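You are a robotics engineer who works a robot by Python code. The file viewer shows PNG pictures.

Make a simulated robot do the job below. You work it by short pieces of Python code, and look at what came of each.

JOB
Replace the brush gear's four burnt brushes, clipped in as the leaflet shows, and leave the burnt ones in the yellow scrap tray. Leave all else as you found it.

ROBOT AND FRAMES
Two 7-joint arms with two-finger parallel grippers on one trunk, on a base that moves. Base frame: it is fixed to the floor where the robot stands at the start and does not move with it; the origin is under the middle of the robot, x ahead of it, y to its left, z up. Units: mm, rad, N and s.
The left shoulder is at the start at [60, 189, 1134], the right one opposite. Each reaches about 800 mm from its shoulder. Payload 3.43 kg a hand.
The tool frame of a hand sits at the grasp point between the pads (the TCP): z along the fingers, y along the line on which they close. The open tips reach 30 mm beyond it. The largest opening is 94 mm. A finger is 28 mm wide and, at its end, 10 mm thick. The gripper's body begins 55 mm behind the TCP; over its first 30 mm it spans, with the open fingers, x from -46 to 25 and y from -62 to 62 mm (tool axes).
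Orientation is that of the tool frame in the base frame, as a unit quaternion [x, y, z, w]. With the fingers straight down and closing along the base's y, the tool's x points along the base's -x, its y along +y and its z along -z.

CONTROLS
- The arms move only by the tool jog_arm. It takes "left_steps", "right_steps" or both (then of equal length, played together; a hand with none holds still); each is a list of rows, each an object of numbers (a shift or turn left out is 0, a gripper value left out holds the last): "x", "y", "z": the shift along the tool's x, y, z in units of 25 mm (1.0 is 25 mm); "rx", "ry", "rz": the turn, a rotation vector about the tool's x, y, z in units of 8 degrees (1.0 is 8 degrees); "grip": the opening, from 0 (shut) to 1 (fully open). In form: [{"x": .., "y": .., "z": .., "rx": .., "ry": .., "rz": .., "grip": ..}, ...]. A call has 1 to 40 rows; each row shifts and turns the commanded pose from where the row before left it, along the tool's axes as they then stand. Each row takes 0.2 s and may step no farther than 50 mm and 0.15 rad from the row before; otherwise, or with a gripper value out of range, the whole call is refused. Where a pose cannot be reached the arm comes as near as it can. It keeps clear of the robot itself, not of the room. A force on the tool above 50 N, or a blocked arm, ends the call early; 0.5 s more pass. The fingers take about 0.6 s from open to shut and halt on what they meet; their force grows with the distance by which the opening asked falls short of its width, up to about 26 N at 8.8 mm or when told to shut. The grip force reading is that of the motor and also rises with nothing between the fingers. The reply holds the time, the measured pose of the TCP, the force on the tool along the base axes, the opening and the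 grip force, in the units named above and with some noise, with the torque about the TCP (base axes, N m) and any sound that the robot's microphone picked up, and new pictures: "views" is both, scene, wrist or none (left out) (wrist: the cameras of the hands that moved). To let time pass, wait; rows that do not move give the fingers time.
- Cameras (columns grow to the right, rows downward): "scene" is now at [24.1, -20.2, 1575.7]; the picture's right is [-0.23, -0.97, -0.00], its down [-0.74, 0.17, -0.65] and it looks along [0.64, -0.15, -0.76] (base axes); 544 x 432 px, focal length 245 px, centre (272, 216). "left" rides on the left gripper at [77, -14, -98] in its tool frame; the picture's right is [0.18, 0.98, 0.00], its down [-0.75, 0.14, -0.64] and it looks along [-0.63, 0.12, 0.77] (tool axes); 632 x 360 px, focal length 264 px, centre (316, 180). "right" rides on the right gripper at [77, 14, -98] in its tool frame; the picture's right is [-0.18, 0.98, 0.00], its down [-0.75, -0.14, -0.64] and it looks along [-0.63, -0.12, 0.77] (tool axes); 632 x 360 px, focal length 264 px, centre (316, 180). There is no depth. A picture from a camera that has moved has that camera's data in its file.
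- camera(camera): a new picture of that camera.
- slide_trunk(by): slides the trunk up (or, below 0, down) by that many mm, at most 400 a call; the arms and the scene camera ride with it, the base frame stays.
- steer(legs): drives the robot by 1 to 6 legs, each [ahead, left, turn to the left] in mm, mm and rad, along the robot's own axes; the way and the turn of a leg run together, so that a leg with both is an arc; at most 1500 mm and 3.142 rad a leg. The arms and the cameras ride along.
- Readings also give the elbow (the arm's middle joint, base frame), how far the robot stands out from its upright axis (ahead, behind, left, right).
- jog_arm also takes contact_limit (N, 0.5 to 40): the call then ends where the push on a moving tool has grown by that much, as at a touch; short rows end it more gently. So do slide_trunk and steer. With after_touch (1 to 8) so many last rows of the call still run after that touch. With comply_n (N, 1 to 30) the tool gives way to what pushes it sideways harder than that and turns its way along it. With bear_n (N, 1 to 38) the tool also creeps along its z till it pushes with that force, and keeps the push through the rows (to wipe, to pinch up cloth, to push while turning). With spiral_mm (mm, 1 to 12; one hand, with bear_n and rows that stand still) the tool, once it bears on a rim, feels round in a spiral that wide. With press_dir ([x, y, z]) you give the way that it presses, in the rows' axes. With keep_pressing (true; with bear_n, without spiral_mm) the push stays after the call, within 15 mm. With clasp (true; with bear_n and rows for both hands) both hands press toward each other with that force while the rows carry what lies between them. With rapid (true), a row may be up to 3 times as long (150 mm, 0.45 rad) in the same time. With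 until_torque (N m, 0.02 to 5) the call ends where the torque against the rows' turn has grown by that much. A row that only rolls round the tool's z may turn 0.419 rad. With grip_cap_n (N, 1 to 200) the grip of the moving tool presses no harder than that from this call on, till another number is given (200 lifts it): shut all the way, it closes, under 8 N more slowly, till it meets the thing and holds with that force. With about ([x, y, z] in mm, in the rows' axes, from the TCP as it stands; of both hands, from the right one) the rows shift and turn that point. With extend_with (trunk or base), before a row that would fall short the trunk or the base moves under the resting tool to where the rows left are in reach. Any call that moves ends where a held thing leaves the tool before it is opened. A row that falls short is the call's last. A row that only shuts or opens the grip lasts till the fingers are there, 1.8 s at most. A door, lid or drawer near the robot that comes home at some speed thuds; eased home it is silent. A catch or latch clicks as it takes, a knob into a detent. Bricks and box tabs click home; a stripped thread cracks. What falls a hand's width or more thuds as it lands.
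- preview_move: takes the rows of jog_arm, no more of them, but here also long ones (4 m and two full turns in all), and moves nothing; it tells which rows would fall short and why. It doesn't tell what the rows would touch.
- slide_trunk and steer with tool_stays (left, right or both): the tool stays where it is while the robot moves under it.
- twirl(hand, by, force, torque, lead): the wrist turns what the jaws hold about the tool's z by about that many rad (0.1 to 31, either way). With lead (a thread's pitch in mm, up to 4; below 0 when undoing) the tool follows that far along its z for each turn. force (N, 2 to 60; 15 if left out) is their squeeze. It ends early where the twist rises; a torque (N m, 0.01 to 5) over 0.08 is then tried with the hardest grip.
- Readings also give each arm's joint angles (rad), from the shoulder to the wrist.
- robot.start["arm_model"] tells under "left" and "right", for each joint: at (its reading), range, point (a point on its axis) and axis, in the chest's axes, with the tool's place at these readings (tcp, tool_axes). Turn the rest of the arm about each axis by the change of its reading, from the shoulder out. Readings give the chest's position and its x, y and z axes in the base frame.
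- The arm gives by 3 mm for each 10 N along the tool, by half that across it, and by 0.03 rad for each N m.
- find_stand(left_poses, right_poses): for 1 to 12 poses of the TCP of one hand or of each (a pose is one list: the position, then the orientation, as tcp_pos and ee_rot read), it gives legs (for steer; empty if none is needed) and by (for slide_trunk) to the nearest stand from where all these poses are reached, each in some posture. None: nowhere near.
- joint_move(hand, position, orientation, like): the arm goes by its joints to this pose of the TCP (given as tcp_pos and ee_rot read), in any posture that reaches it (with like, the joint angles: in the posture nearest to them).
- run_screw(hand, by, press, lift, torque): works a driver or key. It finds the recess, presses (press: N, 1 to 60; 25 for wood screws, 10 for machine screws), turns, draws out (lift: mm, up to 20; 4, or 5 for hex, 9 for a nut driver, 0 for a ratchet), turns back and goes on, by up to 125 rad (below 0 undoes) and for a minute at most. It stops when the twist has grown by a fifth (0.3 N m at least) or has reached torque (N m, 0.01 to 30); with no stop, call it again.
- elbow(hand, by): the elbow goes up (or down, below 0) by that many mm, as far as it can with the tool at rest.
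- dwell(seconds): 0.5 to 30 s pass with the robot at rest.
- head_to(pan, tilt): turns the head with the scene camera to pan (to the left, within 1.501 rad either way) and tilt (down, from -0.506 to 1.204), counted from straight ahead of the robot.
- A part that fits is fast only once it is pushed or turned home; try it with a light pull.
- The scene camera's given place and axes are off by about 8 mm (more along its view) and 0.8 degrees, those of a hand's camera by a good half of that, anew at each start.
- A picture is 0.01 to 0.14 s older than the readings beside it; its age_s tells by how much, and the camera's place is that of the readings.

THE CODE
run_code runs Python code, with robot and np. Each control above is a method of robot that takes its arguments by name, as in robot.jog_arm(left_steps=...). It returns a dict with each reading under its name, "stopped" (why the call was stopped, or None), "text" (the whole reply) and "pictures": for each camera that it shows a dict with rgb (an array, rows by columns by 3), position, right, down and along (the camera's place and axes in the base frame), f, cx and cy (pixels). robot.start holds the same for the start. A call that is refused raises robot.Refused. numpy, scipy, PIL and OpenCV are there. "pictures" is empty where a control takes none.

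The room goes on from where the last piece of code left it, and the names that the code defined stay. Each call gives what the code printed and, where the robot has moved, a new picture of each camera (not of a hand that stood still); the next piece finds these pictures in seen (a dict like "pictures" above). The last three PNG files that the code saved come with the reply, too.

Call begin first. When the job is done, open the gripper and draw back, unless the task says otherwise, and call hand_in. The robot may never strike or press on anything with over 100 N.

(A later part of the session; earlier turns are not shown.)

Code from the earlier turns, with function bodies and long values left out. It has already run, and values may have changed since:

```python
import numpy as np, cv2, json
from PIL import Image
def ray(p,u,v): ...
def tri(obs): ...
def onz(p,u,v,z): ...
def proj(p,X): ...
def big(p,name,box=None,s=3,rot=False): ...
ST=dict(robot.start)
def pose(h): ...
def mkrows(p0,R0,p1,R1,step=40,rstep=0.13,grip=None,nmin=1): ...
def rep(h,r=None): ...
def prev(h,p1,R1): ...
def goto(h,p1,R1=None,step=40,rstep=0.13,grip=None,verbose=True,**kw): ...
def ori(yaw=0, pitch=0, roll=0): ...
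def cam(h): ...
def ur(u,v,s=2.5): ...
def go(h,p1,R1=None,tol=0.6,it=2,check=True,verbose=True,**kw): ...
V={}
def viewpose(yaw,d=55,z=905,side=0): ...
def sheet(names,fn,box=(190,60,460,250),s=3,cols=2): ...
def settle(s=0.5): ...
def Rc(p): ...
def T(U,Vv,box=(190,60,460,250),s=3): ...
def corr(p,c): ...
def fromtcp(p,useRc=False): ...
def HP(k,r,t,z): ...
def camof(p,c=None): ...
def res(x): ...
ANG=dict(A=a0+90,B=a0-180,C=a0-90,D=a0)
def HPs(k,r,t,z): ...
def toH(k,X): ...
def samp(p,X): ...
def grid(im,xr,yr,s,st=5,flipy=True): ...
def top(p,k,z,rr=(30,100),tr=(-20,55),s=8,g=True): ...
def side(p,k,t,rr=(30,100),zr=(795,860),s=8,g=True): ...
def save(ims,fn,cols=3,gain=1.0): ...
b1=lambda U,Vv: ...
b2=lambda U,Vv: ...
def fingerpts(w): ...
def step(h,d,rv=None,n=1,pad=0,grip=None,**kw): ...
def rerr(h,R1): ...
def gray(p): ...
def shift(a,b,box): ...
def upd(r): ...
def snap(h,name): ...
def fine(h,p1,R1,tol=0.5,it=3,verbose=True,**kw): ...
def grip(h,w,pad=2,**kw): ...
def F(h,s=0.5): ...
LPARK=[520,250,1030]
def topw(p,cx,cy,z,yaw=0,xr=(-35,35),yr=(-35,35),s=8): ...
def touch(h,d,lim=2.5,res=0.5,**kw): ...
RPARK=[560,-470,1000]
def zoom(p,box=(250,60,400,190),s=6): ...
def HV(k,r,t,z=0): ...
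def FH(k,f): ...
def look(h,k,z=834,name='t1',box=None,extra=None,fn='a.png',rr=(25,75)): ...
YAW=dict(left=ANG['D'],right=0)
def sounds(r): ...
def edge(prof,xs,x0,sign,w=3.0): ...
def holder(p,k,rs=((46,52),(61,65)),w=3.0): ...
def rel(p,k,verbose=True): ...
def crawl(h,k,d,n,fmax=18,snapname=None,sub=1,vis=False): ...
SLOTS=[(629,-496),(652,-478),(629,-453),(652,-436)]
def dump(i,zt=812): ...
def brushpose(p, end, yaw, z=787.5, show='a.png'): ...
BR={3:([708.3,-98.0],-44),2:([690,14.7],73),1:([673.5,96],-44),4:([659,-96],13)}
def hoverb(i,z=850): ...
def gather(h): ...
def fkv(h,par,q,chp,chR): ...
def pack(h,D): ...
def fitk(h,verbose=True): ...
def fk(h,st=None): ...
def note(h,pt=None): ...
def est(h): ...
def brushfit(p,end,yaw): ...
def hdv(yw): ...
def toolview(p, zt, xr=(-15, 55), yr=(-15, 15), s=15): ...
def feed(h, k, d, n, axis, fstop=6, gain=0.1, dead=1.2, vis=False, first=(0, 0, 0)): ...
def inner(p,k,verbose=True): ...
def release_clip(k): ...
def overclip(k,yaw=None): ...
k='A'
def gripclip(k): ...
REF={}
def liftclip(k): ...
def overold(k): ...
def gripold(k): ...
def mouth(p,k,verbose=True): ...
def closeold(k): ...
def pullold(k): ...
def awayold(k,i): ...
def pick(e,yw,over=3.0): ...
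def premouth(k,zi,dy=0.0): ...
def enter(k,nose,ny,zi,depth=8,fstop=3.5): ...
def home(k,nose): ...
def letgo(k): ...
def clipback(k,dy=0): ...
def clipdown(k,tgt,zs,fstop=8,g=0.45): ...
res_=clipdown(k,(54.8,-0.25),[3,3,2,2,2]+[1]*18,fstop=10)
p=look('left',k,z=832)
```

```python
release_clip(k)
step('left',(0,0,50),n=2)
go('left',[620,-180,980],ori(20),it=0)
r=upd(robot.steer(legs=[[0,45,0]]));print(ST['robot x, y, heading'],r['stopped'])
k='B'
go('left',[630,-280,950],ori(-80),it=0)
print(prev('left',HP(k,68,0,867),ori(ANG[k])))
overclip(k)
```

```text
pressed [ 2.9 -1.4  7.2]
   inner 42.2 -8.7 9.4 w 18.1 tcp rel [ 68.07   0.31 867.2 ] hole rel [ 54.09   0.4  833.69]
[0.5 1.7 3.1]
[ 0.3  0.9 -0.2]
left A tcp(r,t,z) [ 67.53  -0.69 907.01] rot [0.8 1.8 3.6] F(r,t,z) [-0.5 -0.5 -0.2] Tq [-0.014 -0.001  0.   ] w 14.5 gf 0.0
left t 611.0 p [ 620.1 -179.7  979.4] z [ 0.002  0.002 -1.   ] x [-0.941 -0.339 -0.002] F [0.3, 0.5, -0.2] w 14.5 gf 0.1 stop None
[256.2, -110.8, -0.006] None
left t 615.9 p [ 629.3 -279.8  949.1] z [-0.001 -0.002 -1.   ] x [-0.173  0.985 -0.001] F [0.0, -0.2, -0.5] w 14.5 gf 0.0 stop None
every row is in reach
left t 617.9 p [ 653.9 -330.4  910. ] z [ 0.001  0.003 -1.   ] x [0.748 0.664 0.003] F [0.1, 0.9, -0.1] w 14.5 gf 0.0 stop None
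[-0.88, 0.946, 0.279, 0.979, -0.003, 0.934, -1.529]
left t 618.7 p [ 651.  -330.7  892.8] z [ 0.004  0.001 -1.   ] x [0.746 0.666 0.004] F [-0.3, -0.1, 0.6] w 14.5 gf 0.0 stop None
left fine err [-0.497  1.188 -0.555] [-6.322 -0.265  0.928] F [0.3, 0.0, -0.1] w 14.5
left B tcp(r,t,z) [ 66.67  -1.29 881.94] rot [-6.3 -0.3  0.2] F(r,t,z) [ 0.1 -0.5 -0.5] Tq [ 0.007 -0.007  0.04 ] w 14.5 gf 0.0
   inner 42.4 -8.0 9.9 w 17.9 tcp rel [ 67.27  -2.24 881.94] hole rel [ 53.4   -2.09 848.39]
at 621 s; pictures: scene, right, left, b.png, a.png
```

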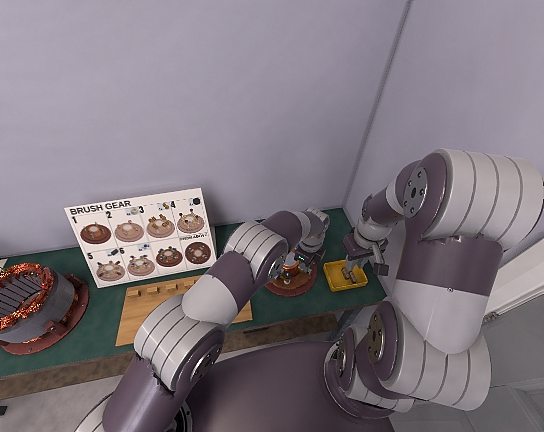

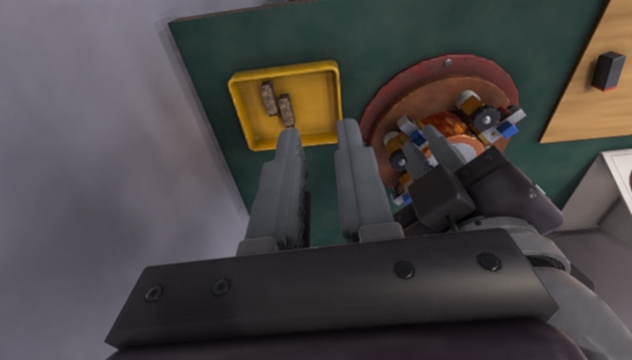

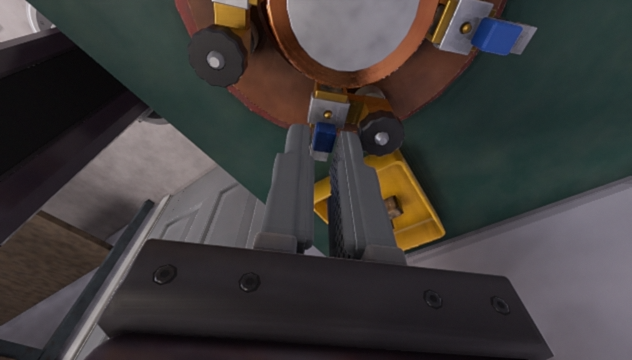

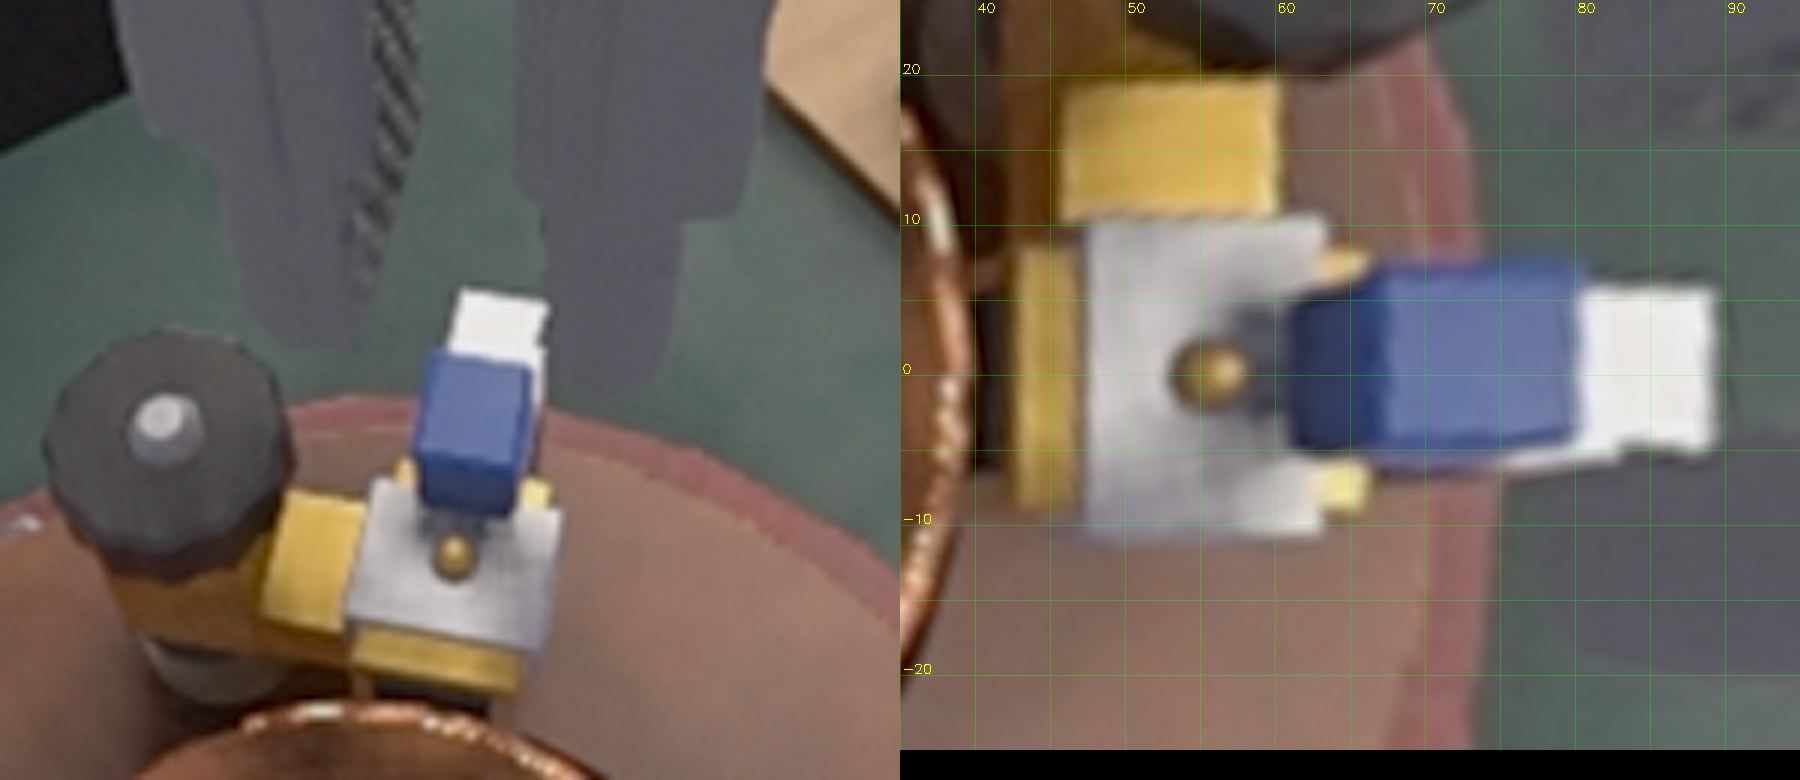

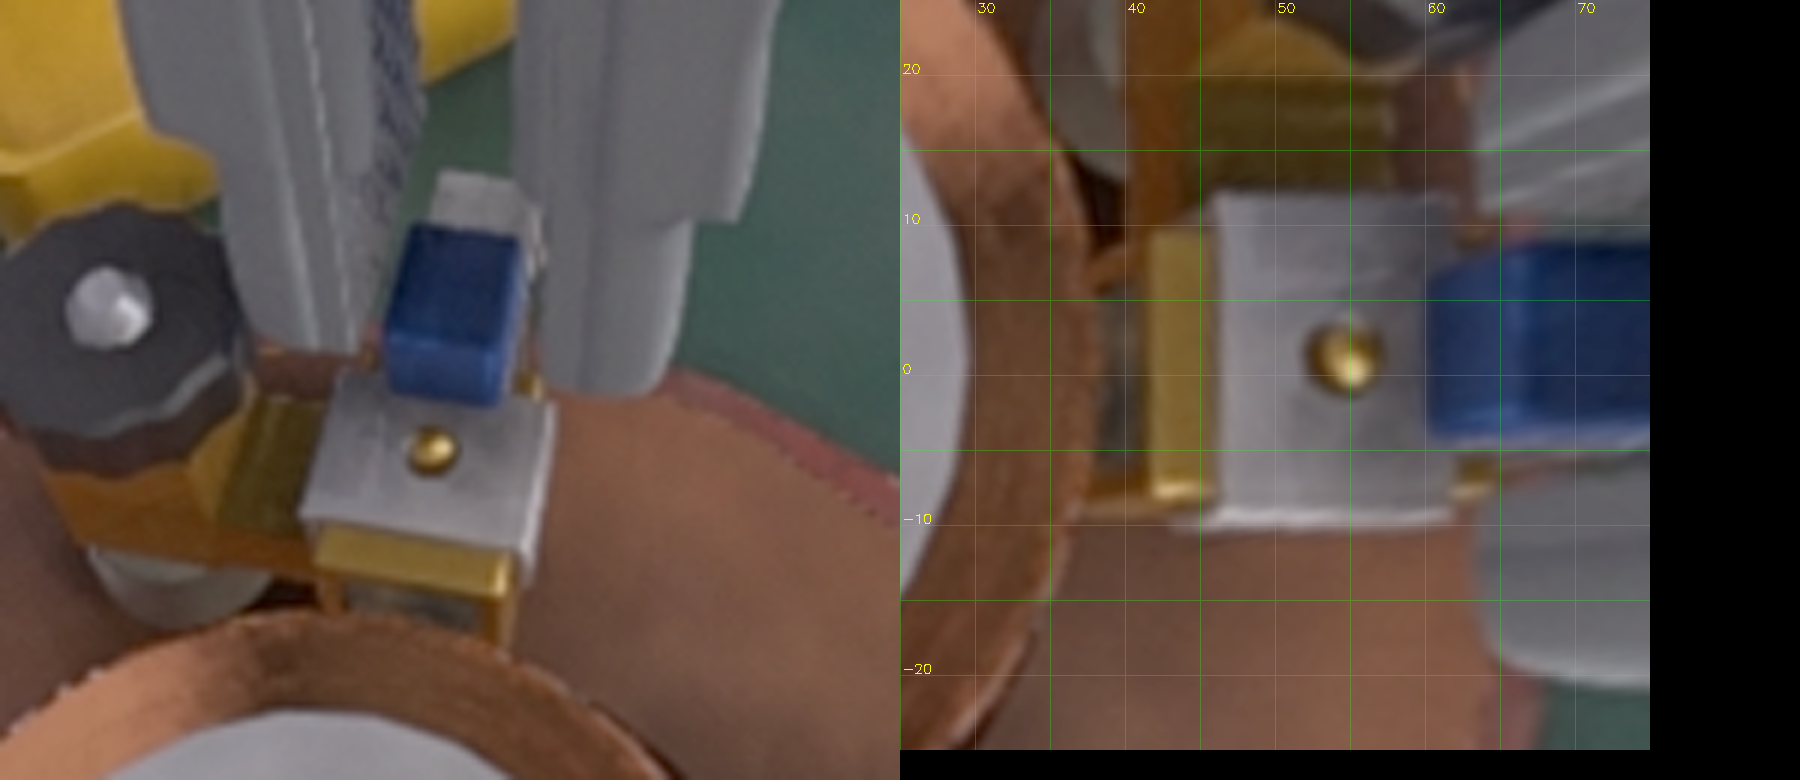

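```python
grip('left',16.0)
step('left',HV(k,0.5,1.0,0),pad=2)
gripclip(k)
```

```text
hole [ 54.3  -0.6 845.2] [ 1.2 -0.  -0.4]
hole [ 54.3  -0.4 839.1] [-0.2  0.6 -0.8]
hole [ 55.4  -0.3 831.9] [-0.   0.   0.3]
left B tcp(r,t,z) [ 68.56   0.78 866.43] rot [-5.2  2.3  0.2] F(r,t,z) [ 1.1  3.4 -0.5] Tq [ 0.044 -0.026 -0.06 ] w 10.9 gf 26.4
   inner 43.1 -8.4 9.6 w 18.0 tcp rel [ 68.46   0.18 866.43] hole rel [ 54.63   0.26 832.86]
at 631 s; pictures: scene, left, a.png
```

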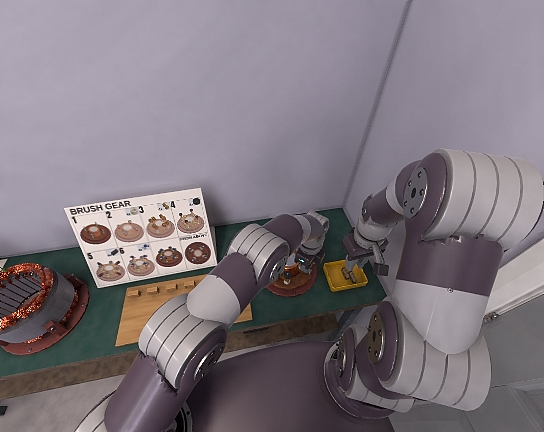

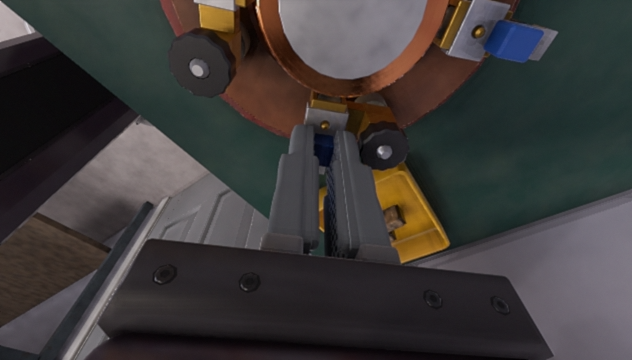

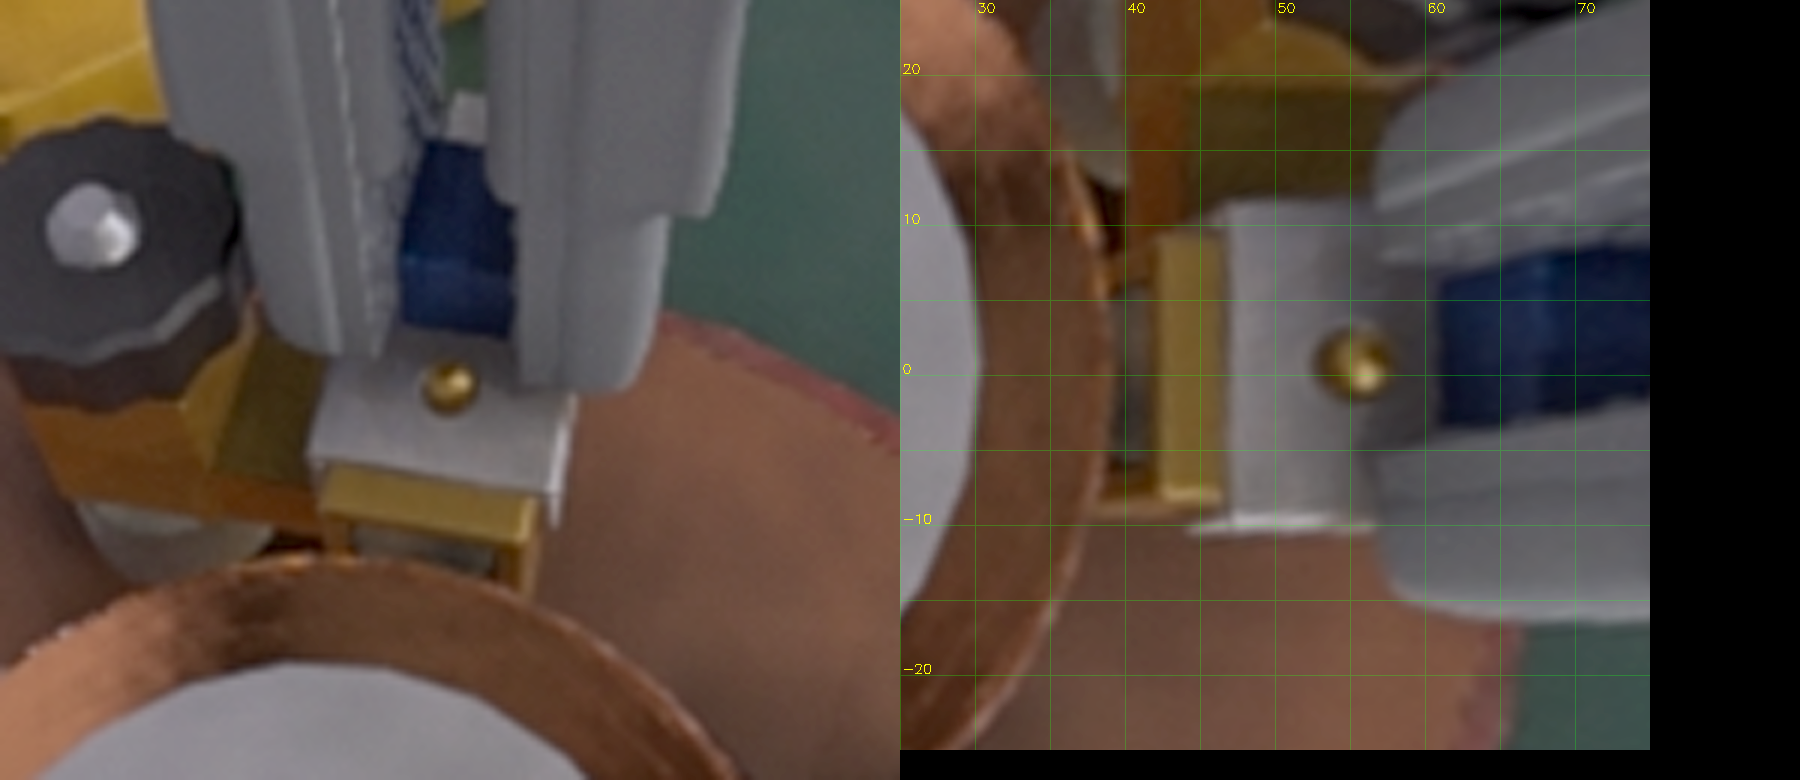

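```python
def liftclip(k):
    h='left';f=FH(k,F(h))
    if abs(f[1])>1.5: step(h,HV(k,0,0.12*f[1]),pad=2)
    for i,dz in enumerate([1,1,1,1,1,1,2,3,3,3,5]):
        f=FH(k,np.array(ST[h+'_contact_force']))
        r=step(h,HV(k,0,np.clip(0.08*f[1],-.4,.4)*(abs(f[1])>1.5),dz),n=max(1,dz//2),pad=3);sounds(r)
        f=FH(k,np.array(ST[h+'_contact_force']));p=snap(h,'%s_up%d'%(k,i));print('hole',inner(p,k,False).round(1),'F',f,'w',ST[h+'_grip_width'])
        if r['stopped'] or np.linalg.norm(f)>16:return False
    look(h,k,z=832,name=k+'_off',fn='c.png');r=step(h,(0,0,28),n=2);sounds(r)
    go(h,[640,-230,960],ori(ANG[k]*0.6),it=0)
    go(h,[620,-20,1000],ori(0),it=0);go(h,LPARK,ori(0),it=0);return True
if liftclip(k): overold(k)
```

```text
hole [ 55.    0.4 832. ] F [ 0.8  0.8 -2.3] w 10.9
  >> heard: pop
hole [ 54.5   0.2 834.4] F [-0.   0.1  0.8] w 10.9
hole [ 54.6   0.3 834.9] F [0.1 0.6 0.5] w 10.9
hole [ 54.6  -0.2 835.8] F [0.3 1.5 0.1] w 10.9
hole [ 55.1   0.3 836.8] F [-0.2  0.3  0.1] w 10.9
hole [ 55.2   0.7 837.9] F [0.4 0.9 0.3] w 10.9
hole [ 55.    0.6 839.8] F [0.3 0.  0.1] w 10.9
hole [ 55.5  -0.1 843.6] F [0.1 0.1 0.1] w 10.9
hole [ 54.5   0.1 846.5] F [-0.3  0.1  0. ] w 10.9
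hole [ 54.3   0.1 849.1] F [0.5 0.1 0.4] w 10.9
hole [ 54.2   0.4 855.1] F [ 1.  -0.4 -0.5] w 10.9
left B tcp(r,t,z) [ 68.83   0.23 888.6 ] rot [-3.3  3.   2.8] F(r,t,z) [-0.2  0.5 -0.6] Tq [-0.007 -0.007  0.   ] w 10.9 gf 26.6
left t 645.2 p [ 638.7 -232.   959.2] z [ 0.001  0.002 -1.   ] x [-0.126  0.992  0.001] F [0.5, 0.8, -0.2] w 10.9 gf 25.9 stop None
left t 648.1 p [ 620.9  -19.3 1001.2] z [-0.004  0.004 -1.   ] x [-1.    -0.002  0.004] F [-0.5, -0.1, 0.1] w 10.9 gf 25.5 stop None
left t 650.7 p [ 521.9  248.3 1024.1] z [-0.002  0.    -1.   ] x [-1.     0.002  0.002] F [0.2, 0.3, -0.2] w 10.9 gf 25.8 stop None
right t 653.2 p [ 660.3 -339.6  961. ] z [-0.004 -0.002 -1.   ] x [-0.355  0.935 -0.001] F [-0.3, -0.3, -0.3] w 17.7 gf 0.1 stop None
right t 655.5 p [ 642.6 -340.6  901.4] z [ 0.006  0.    -1.   ] x [0.748 0.664 0.005] F [0.3, 0.0, 0.4] w 17.7 gf 0.1 stop None
[0.126, 0.286, 0.693, 1.785, 0.003, 0.37, 2.281]
right t 656.4 p [ 640.7 -338.   879.3] z [-0.006 -0.    -1.   ] x [ 0.748  0.664 -0.005] F [-0.5, 0.3, 0.3] w 17.7 gf 0.1 stop None
right fine err [-0.531 -1.146 -0.45 ] [-1.158 -2.581  9.115] F [0.1, -0.4, -0.4] w 17.7
right B tcp(r,t,z) [ 82.3    0.49 870.1 ] rot [-1.2 -2.6  9.1] F(r,t,z) [-0.1 -0.4 -0.7] Tq [0.013 0.015 0.01 ] w 17.7 gf 0.0
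   mouth r,t 67.0 0.71 holder yaw -0.2 | in tool x,y [15.24  0.3 ] rel yaw -0.8
at 659 s; pictures: scene, right, left, c.png, a.png
```

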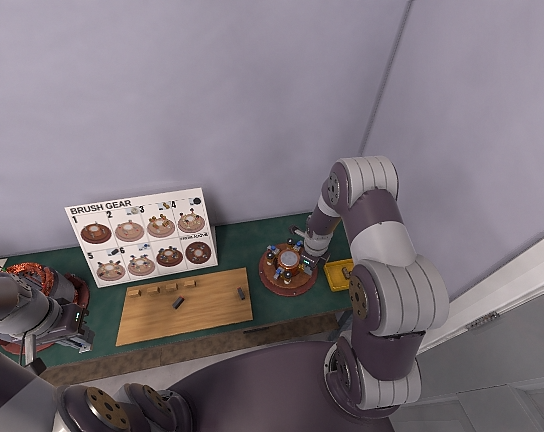

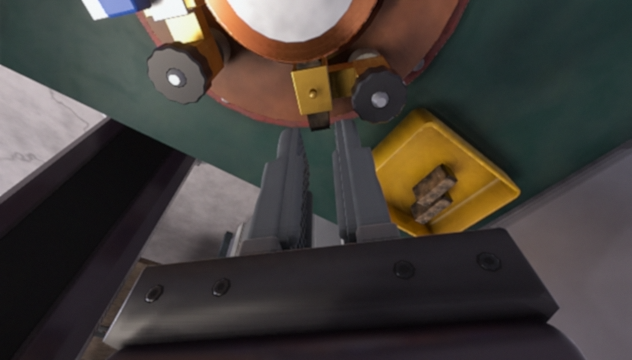

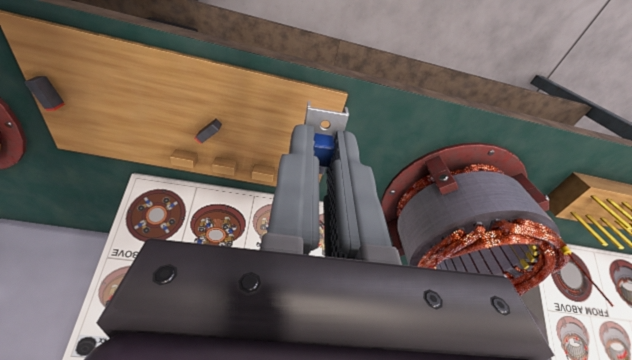

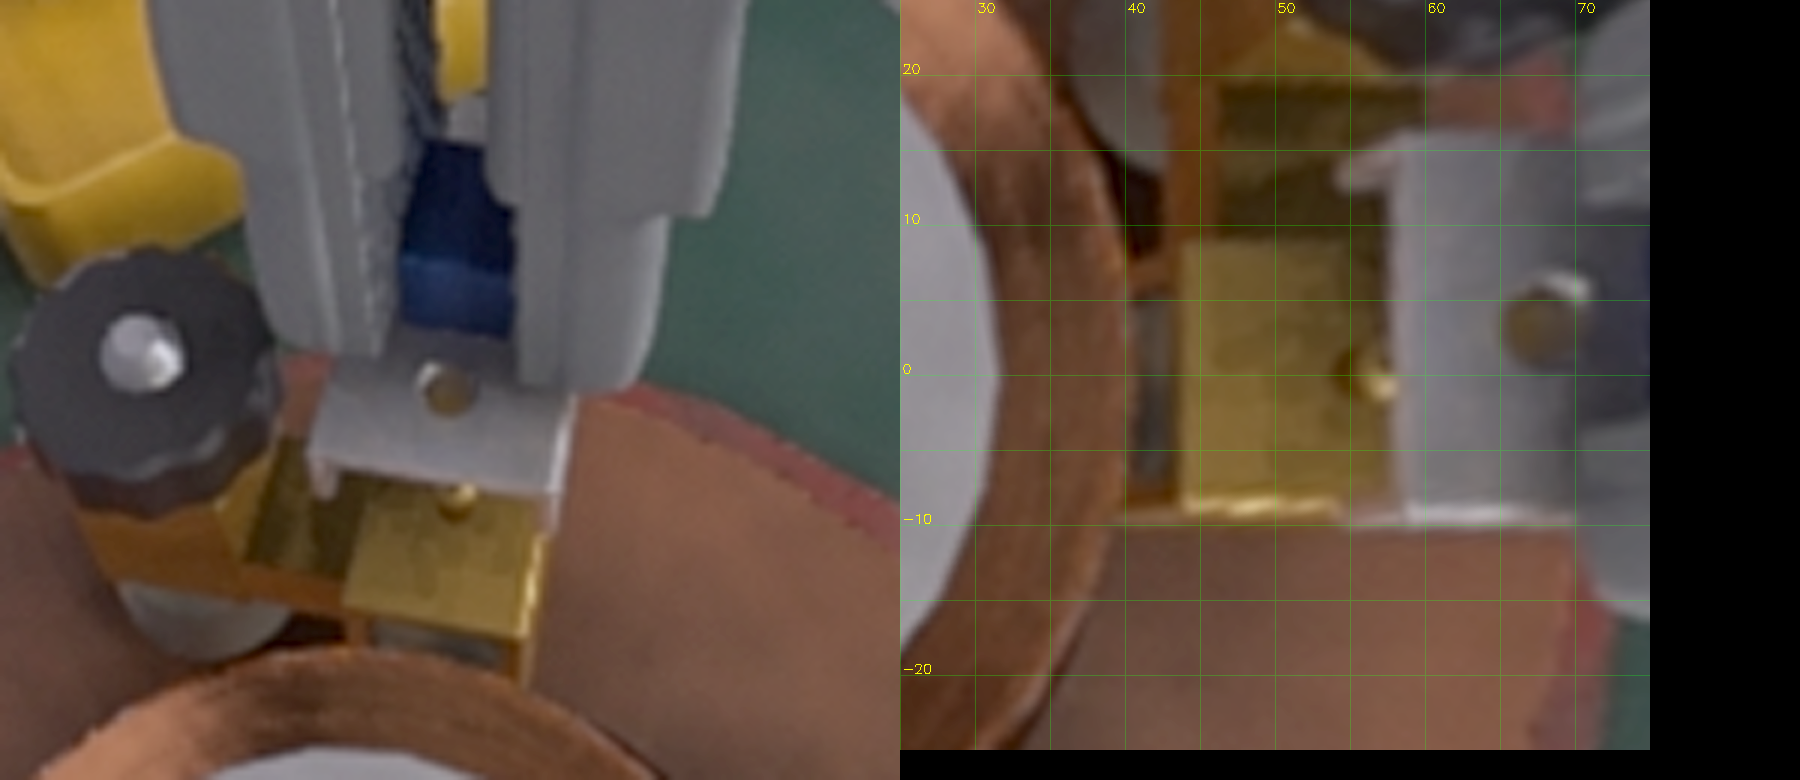

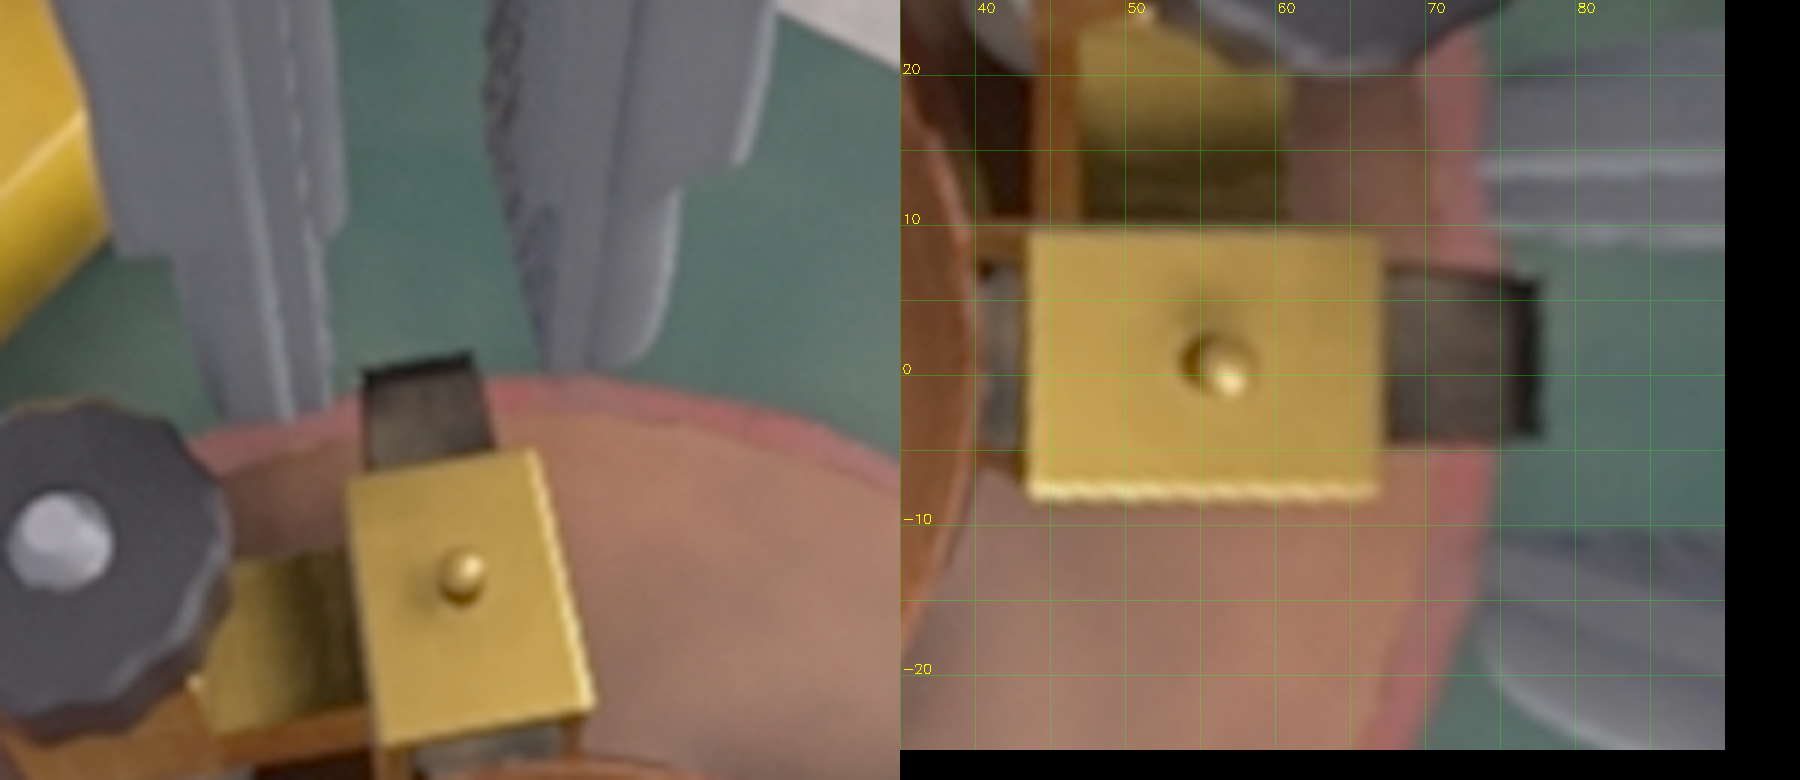

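```python
def gripold(k):
    h='right';p=snap(h,'v');M,a=mouth(p,k,False)
    if abs(a)>0.6: step(h,(0,0,0),rv=[0,0,np.radians(0.6*a)])
    for zt,g in ((862.5,0.9),(855,0.6),(850,0.6)):
        e=np.array([16.6-M[0],M[1]+0.0]);c=np.where(np.abs(e)>0.35,g*e,0);dz=zt-est(h)[2]
        r=step(h,HV(k,c[0],c[1],dz),n=max(2,int(abs(dz)/1.2)),pad=2,contact_limit=4);sounds(r)
        f=FH(k,F(h));p=snap(h,'v');M,a=mouth(p,k,False);print('mouth',M.round(1),round(a,1),p['tcp'][2].round(1),f)
        if r['stopped']:
            look(h,k,z=832,rr=(35,90));return False
    if abs(M[1])>0.5: step(h,HV(k,0,0.7*M[1]),pad=2)
    closeold(k);return 10<ST['right_grip_width']<12.5 and np.linalg.norm(ST['right_contact_force'])<6
if gripold(k):
    Image.open('a.png').save('b.png')
    print(pullold(k))
```

```text
mouth [15.9 -0.  30.8] -0.2 862.9 [-0.  -0.5 -0.3]
mouth [17.6  0.  22.6] -0.2 854.6 [ 0.2 -0.3  0.2]
mouth [17.7  0.2 17.5] -0.2 849.5 [0.1 0.2 0.1]
right B tcp(r,t,z) [ 84.91   0.69 843.69] rot [-0.7  1.9  0.2] F(r,t,z) [0.6 0.7 1. ] Tq [-0.    0.    0.01] w 11.4 gf 25.8
   mouth r,t 67.0 0.51 holder yaw -0.2 | in tool x,y [17.93 -0.17] rel yaw -0.2
0 [ 85.6   0.9 844.1] (array([18.5, -0.4]), np.float64(-0.0)) F [ 0.1 -0.2 -0.7] Tq [ 0.007 -0.007 -0.01 ] w 11.4
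1 [ 86.9   0.8 843.9] (array([20.1, -0.3]), np.float64(0.1)) F [-0.6 -2.  -0.7] Tq [-0.042 -0.002  0.06 ] w 11.4
2 [ 88.8   1.  844.3] (array([22.1,  0.2]), np.float64(0.2)) F [ 0.   0.6 -0.5] Tq [ 0.035  0.009 -0.03 ] w 11.4
3 [ 89.4   0.3 844. ] (array([22.2,  0.3]), np.float64(0.2)) F [0.1 3.3 0.8] Tq [ 0.056  0.003 -0.08 ] w 11.4
4 [ 91.3   0.1 843.2] (array([24.4,  0.4]), np.float64(0.6)) F [-1.4  2.6  1.3] Tq [ 0.066  0.089 -0.09 ] w 11.4
5 [ 93.1   0.2 843.8] (array([26.2,  0.3]), np.float64(0.6)) F [-0.3  0.4  0.8] Tq [ 0.07   0.018 -0.04 ] w 11.4
0 [ 96.5  -0.3 844.2] (array([29. ,  0.4]), np.float64(0.5)) F [-0.4  2.4  0.1] Tq [ 0.041  0.031 -0.09 ] w 11.4
1 [ 98.6   0.6 844.6] (array([31.6,  0.3]), np.float64(0.6)) F [-0.7  0.4  0.6] Tq [ 0.051 -0.032 -0.02 ] w 11.4
2 [ 99.4   0.6 844.8] (array([32.4,  0.2]), np.float64(0.3)) F [0.5 1.6 1. ] Tq [ 0.008 -0.021 -0.04 ] w 11.4
3 [102.7   0.1 844.4] (array([35.9,  0.3]), np.float64(0.3)) F [ 1.1 -0.  -0.2] Tq [ 0.016 -0.027  0.02 ] w 11.4
4 [104.4   0.9 844.3] (array([37.3, -0.3]), np.float64(0.3)) F [ 0.6 -1.  -0.3] Tq [-0.021 -0.008  0.03 ] w 11.4
5 [107.2   0.5 844.4] (array([39.6,  0.2]), np.float64(0.4)) F [-0.9 -0.4 -0.7] Tq [ 0.032 -0.055 -0.04 ] w 11.4
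6 [109.8  -0.3 844.6] (array([42.2,  0.6]), np.float64(0.2)) F [-0.5  0.7  0.8] Tq [-0.014 -0.001 -0.05 ] w 11.4
7 [111.4  -0.5 844.8] (array([44.3,  0.8]), np.float64(0.4)) F [ 0.2 -0.6  0.9] Tq [ 0.015 -0.013  0.01 ] w 11.4
8 [114.5   1.  844.8] (array([47. , -0.2]), np.float64(-0.0)) F [-0.1  0.3  0.4] Tq [ 0.001 -0.014 -0.02 ] w 11.4
right B tcp(r,t,z) [114.39   0.93 844.8 ] rot [-0.7  1.9  0.2] F(r,t,z) [-0.4 -0.   0.1] Tq [0.012 0.029 0.01 ] w 11.4 gf 25.9
   mouth r,t 67.4 0.74 holder yaw 0.2 | in tool x,y [47.01 -0.19] rel yaw 0.2
True
at 688 s; pictures: scene, right, b.png, a.png
```

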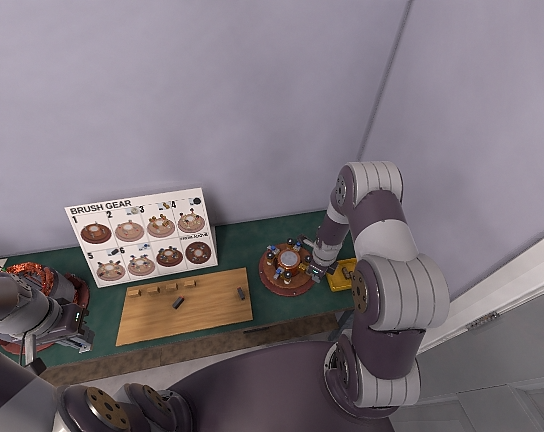

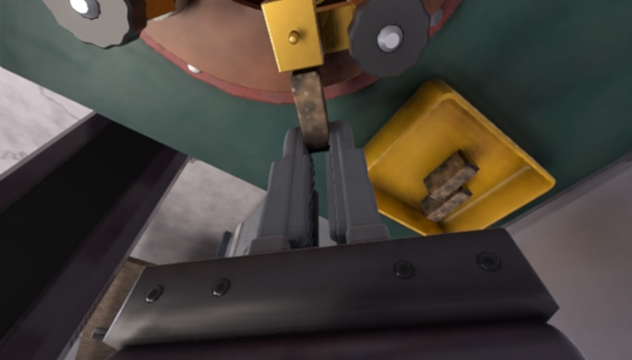

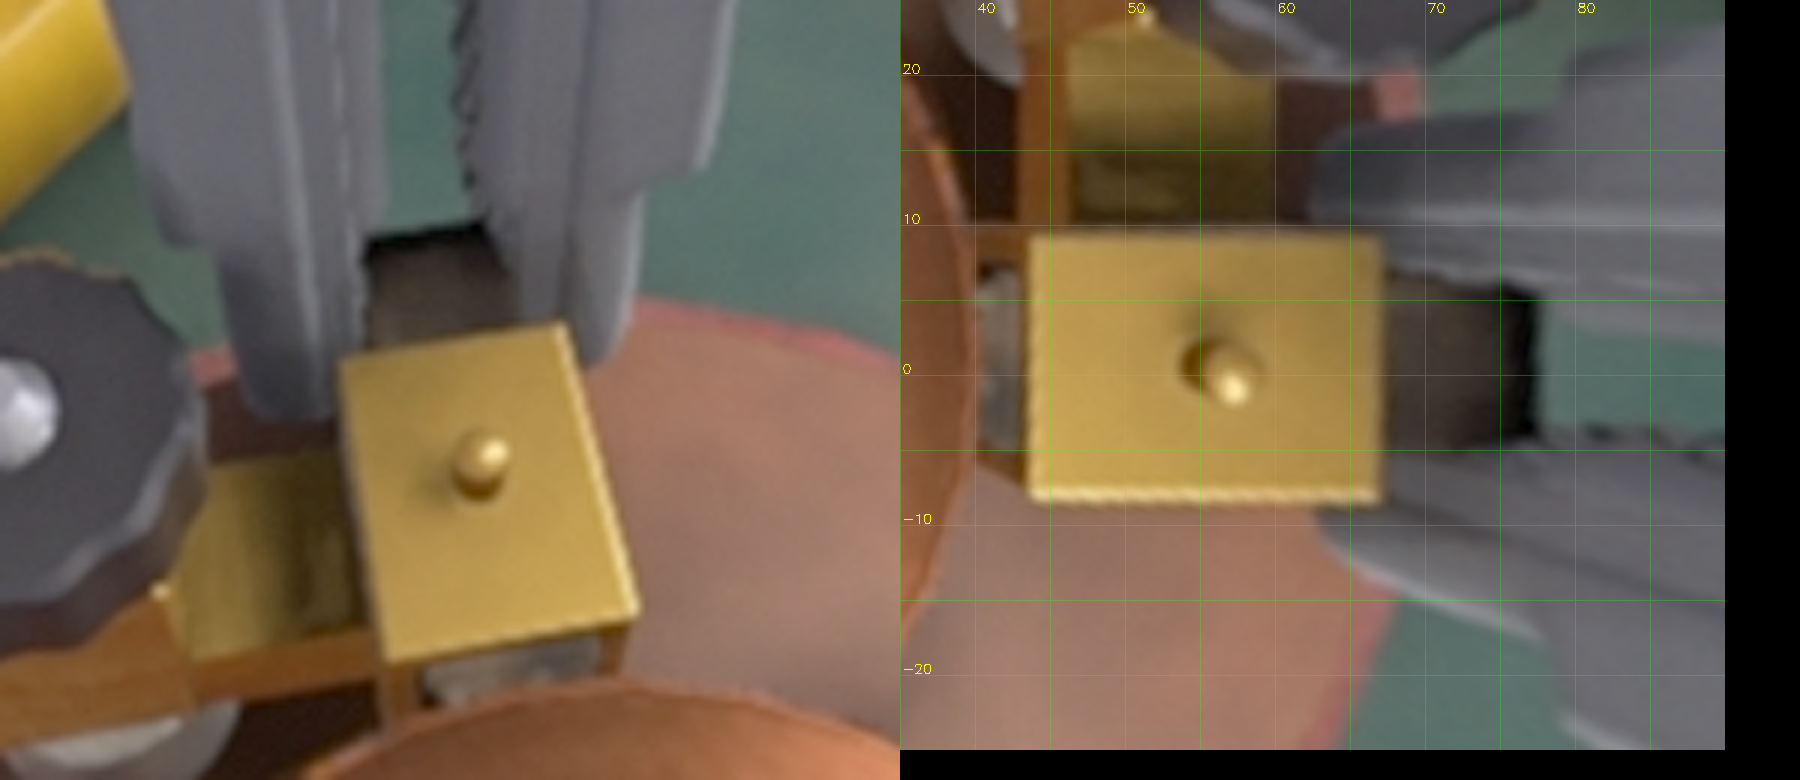

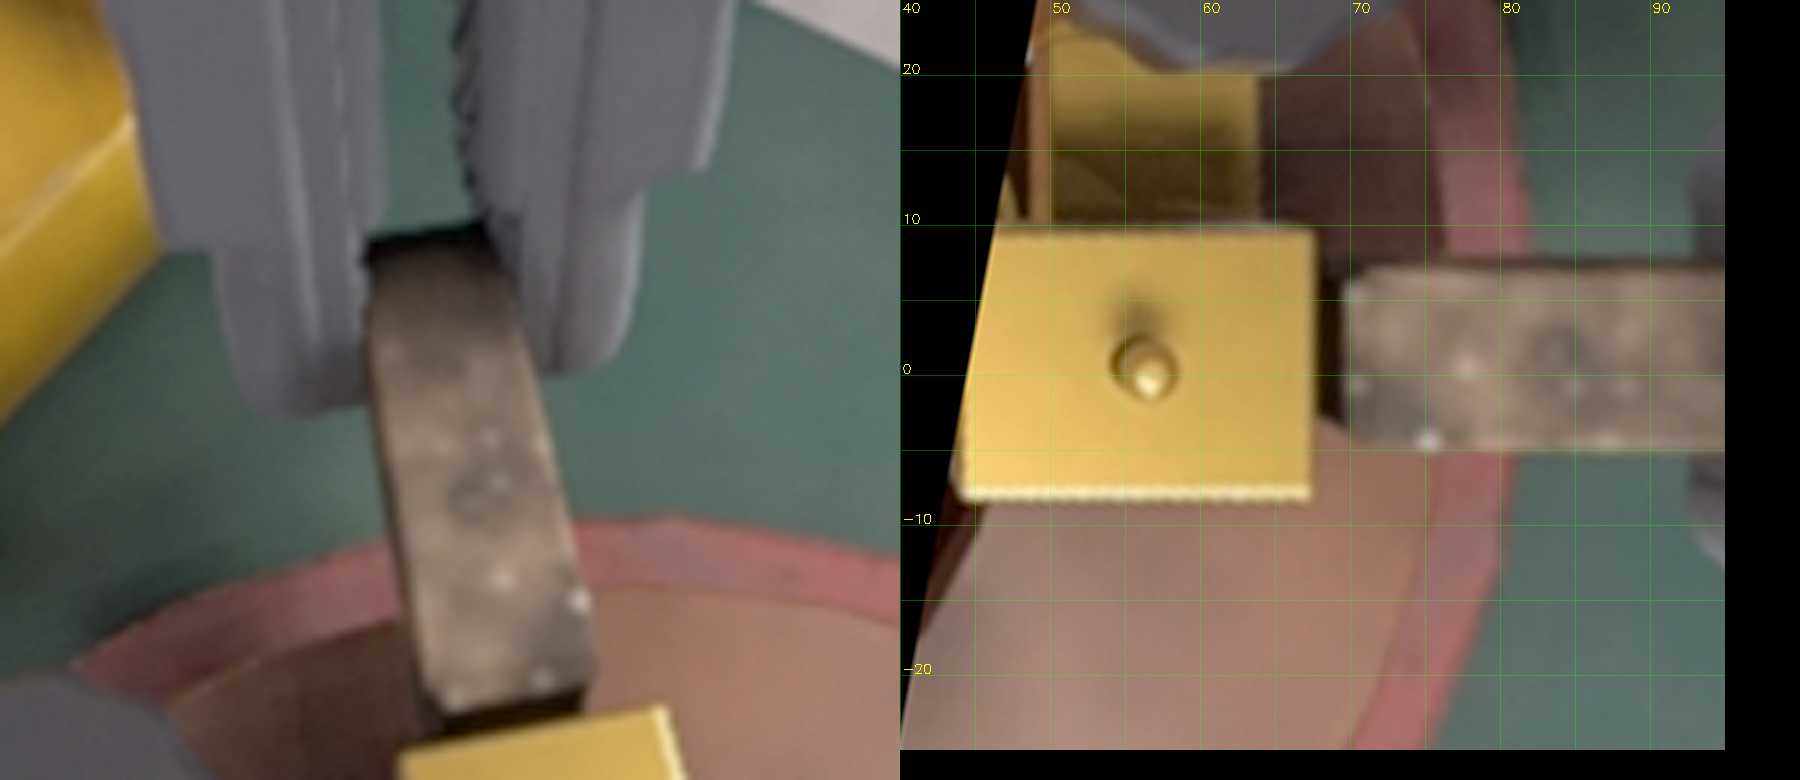

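```python
SLOTS[2]=(629,-452);SLOTS[3]=(654,-436)
awayold(k,2)
go('right',[640,-330,930],ori(-10),it=0)
go('right',[650,-40,910],ori(-30),it=0)
go('right',[665,70,870],ori(-44),it=0)
p=hoverb(1,835);print(ST['right_joint angles'])
e,yw=brushfit(p,*BR[1])
```

```text
right t 694.1 p [ 651.3 -370.5  929.1] z [ 0.  0. -1.] x [-0.351  0.937  0.   ] F [0.3, -0.2, 0.4] w 11.4 gf 25.6 stop None
right t 696.5 p [ 645.1 -460.1  904.5] z [ 0.004  0.006 -1.   ] x [-1.    -0.002 -0.004] F [-0.7, 0.3, -0.4] w 11.4 gf 25.8 stop None
right t 697.4 p [ 629.8 -450.9  847.5] z [-0.002 -0.002 -1.   ] x [-1.    -0.004  0.002] F [-0.4, 0.7, -1.4] w 11.4 gf 25.5 stop None
right t 698.3 p [ 628.4 -453.3  809.5] z [ 0.002 -0.002 -1.   ] x [-1.     0.006 -0.002] F [1.1, 0.3, -0.3] w 11.4 gf 25.7 stop None
right fine err [-1.559 -0.691  0.728] [-2. -2. -2.] F [0.2, 0.5, -0.6] w 11.4
right touch True est [ 628.619 -451.817  799.351] tcp [ 628.8 -451.9  799.3] F [ 0.3 -0.5 -0.1]
right t 708.2 p [ 637.  -329.5  927.1] z [ 0.004  0.002 -1.   ] x [-0.986  0.169 -0.004] F [-0.1, -0.3, -0.4] w 16.5 gf 0.1 stop None
right t 710.9 p [651.9 -41.3 911. ] z [-0.005 -0.005 -1.   ] x [-0.865  0.502  0.002] F [-0.5, 0.1, 0.2] w 16.5 gf 0.0 stop None
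right t 712.1 p [663.6  67.9 872. ] z [ 0.     0.006 -1.   ] x [-0.719  0.695  0.004] F [0.4, 0.2, 0.1] w 16.5 gf 0.2 stop None
right t 713.0 p [673.9  98.7 834.5] z [ 0.001 -0.003 -1.   ] x [-0.72   0.694 -0.003] F [-0.2, -0.5, -0.8] w 25.5 gf 0.1 stop None
right fine err [ 0.664 -0.235 -0.771] [ 2.211 -5.209  0.987] F [-0.8, -1.2, -0.2] w 25.5
[-0.836, 1.119, 0.291, 0.89, -0.003, 0.836, 1.6]
  brushfit [[-3.7, 9.0], [-3.9, 8.9], [-4.0, 8.8], [-4.2, 8.4]] end x 2.4 -> [676.367  95.514] -45.1457628381751
at 714 s; pictures: scene, right, c.png, a.png, b.png
```

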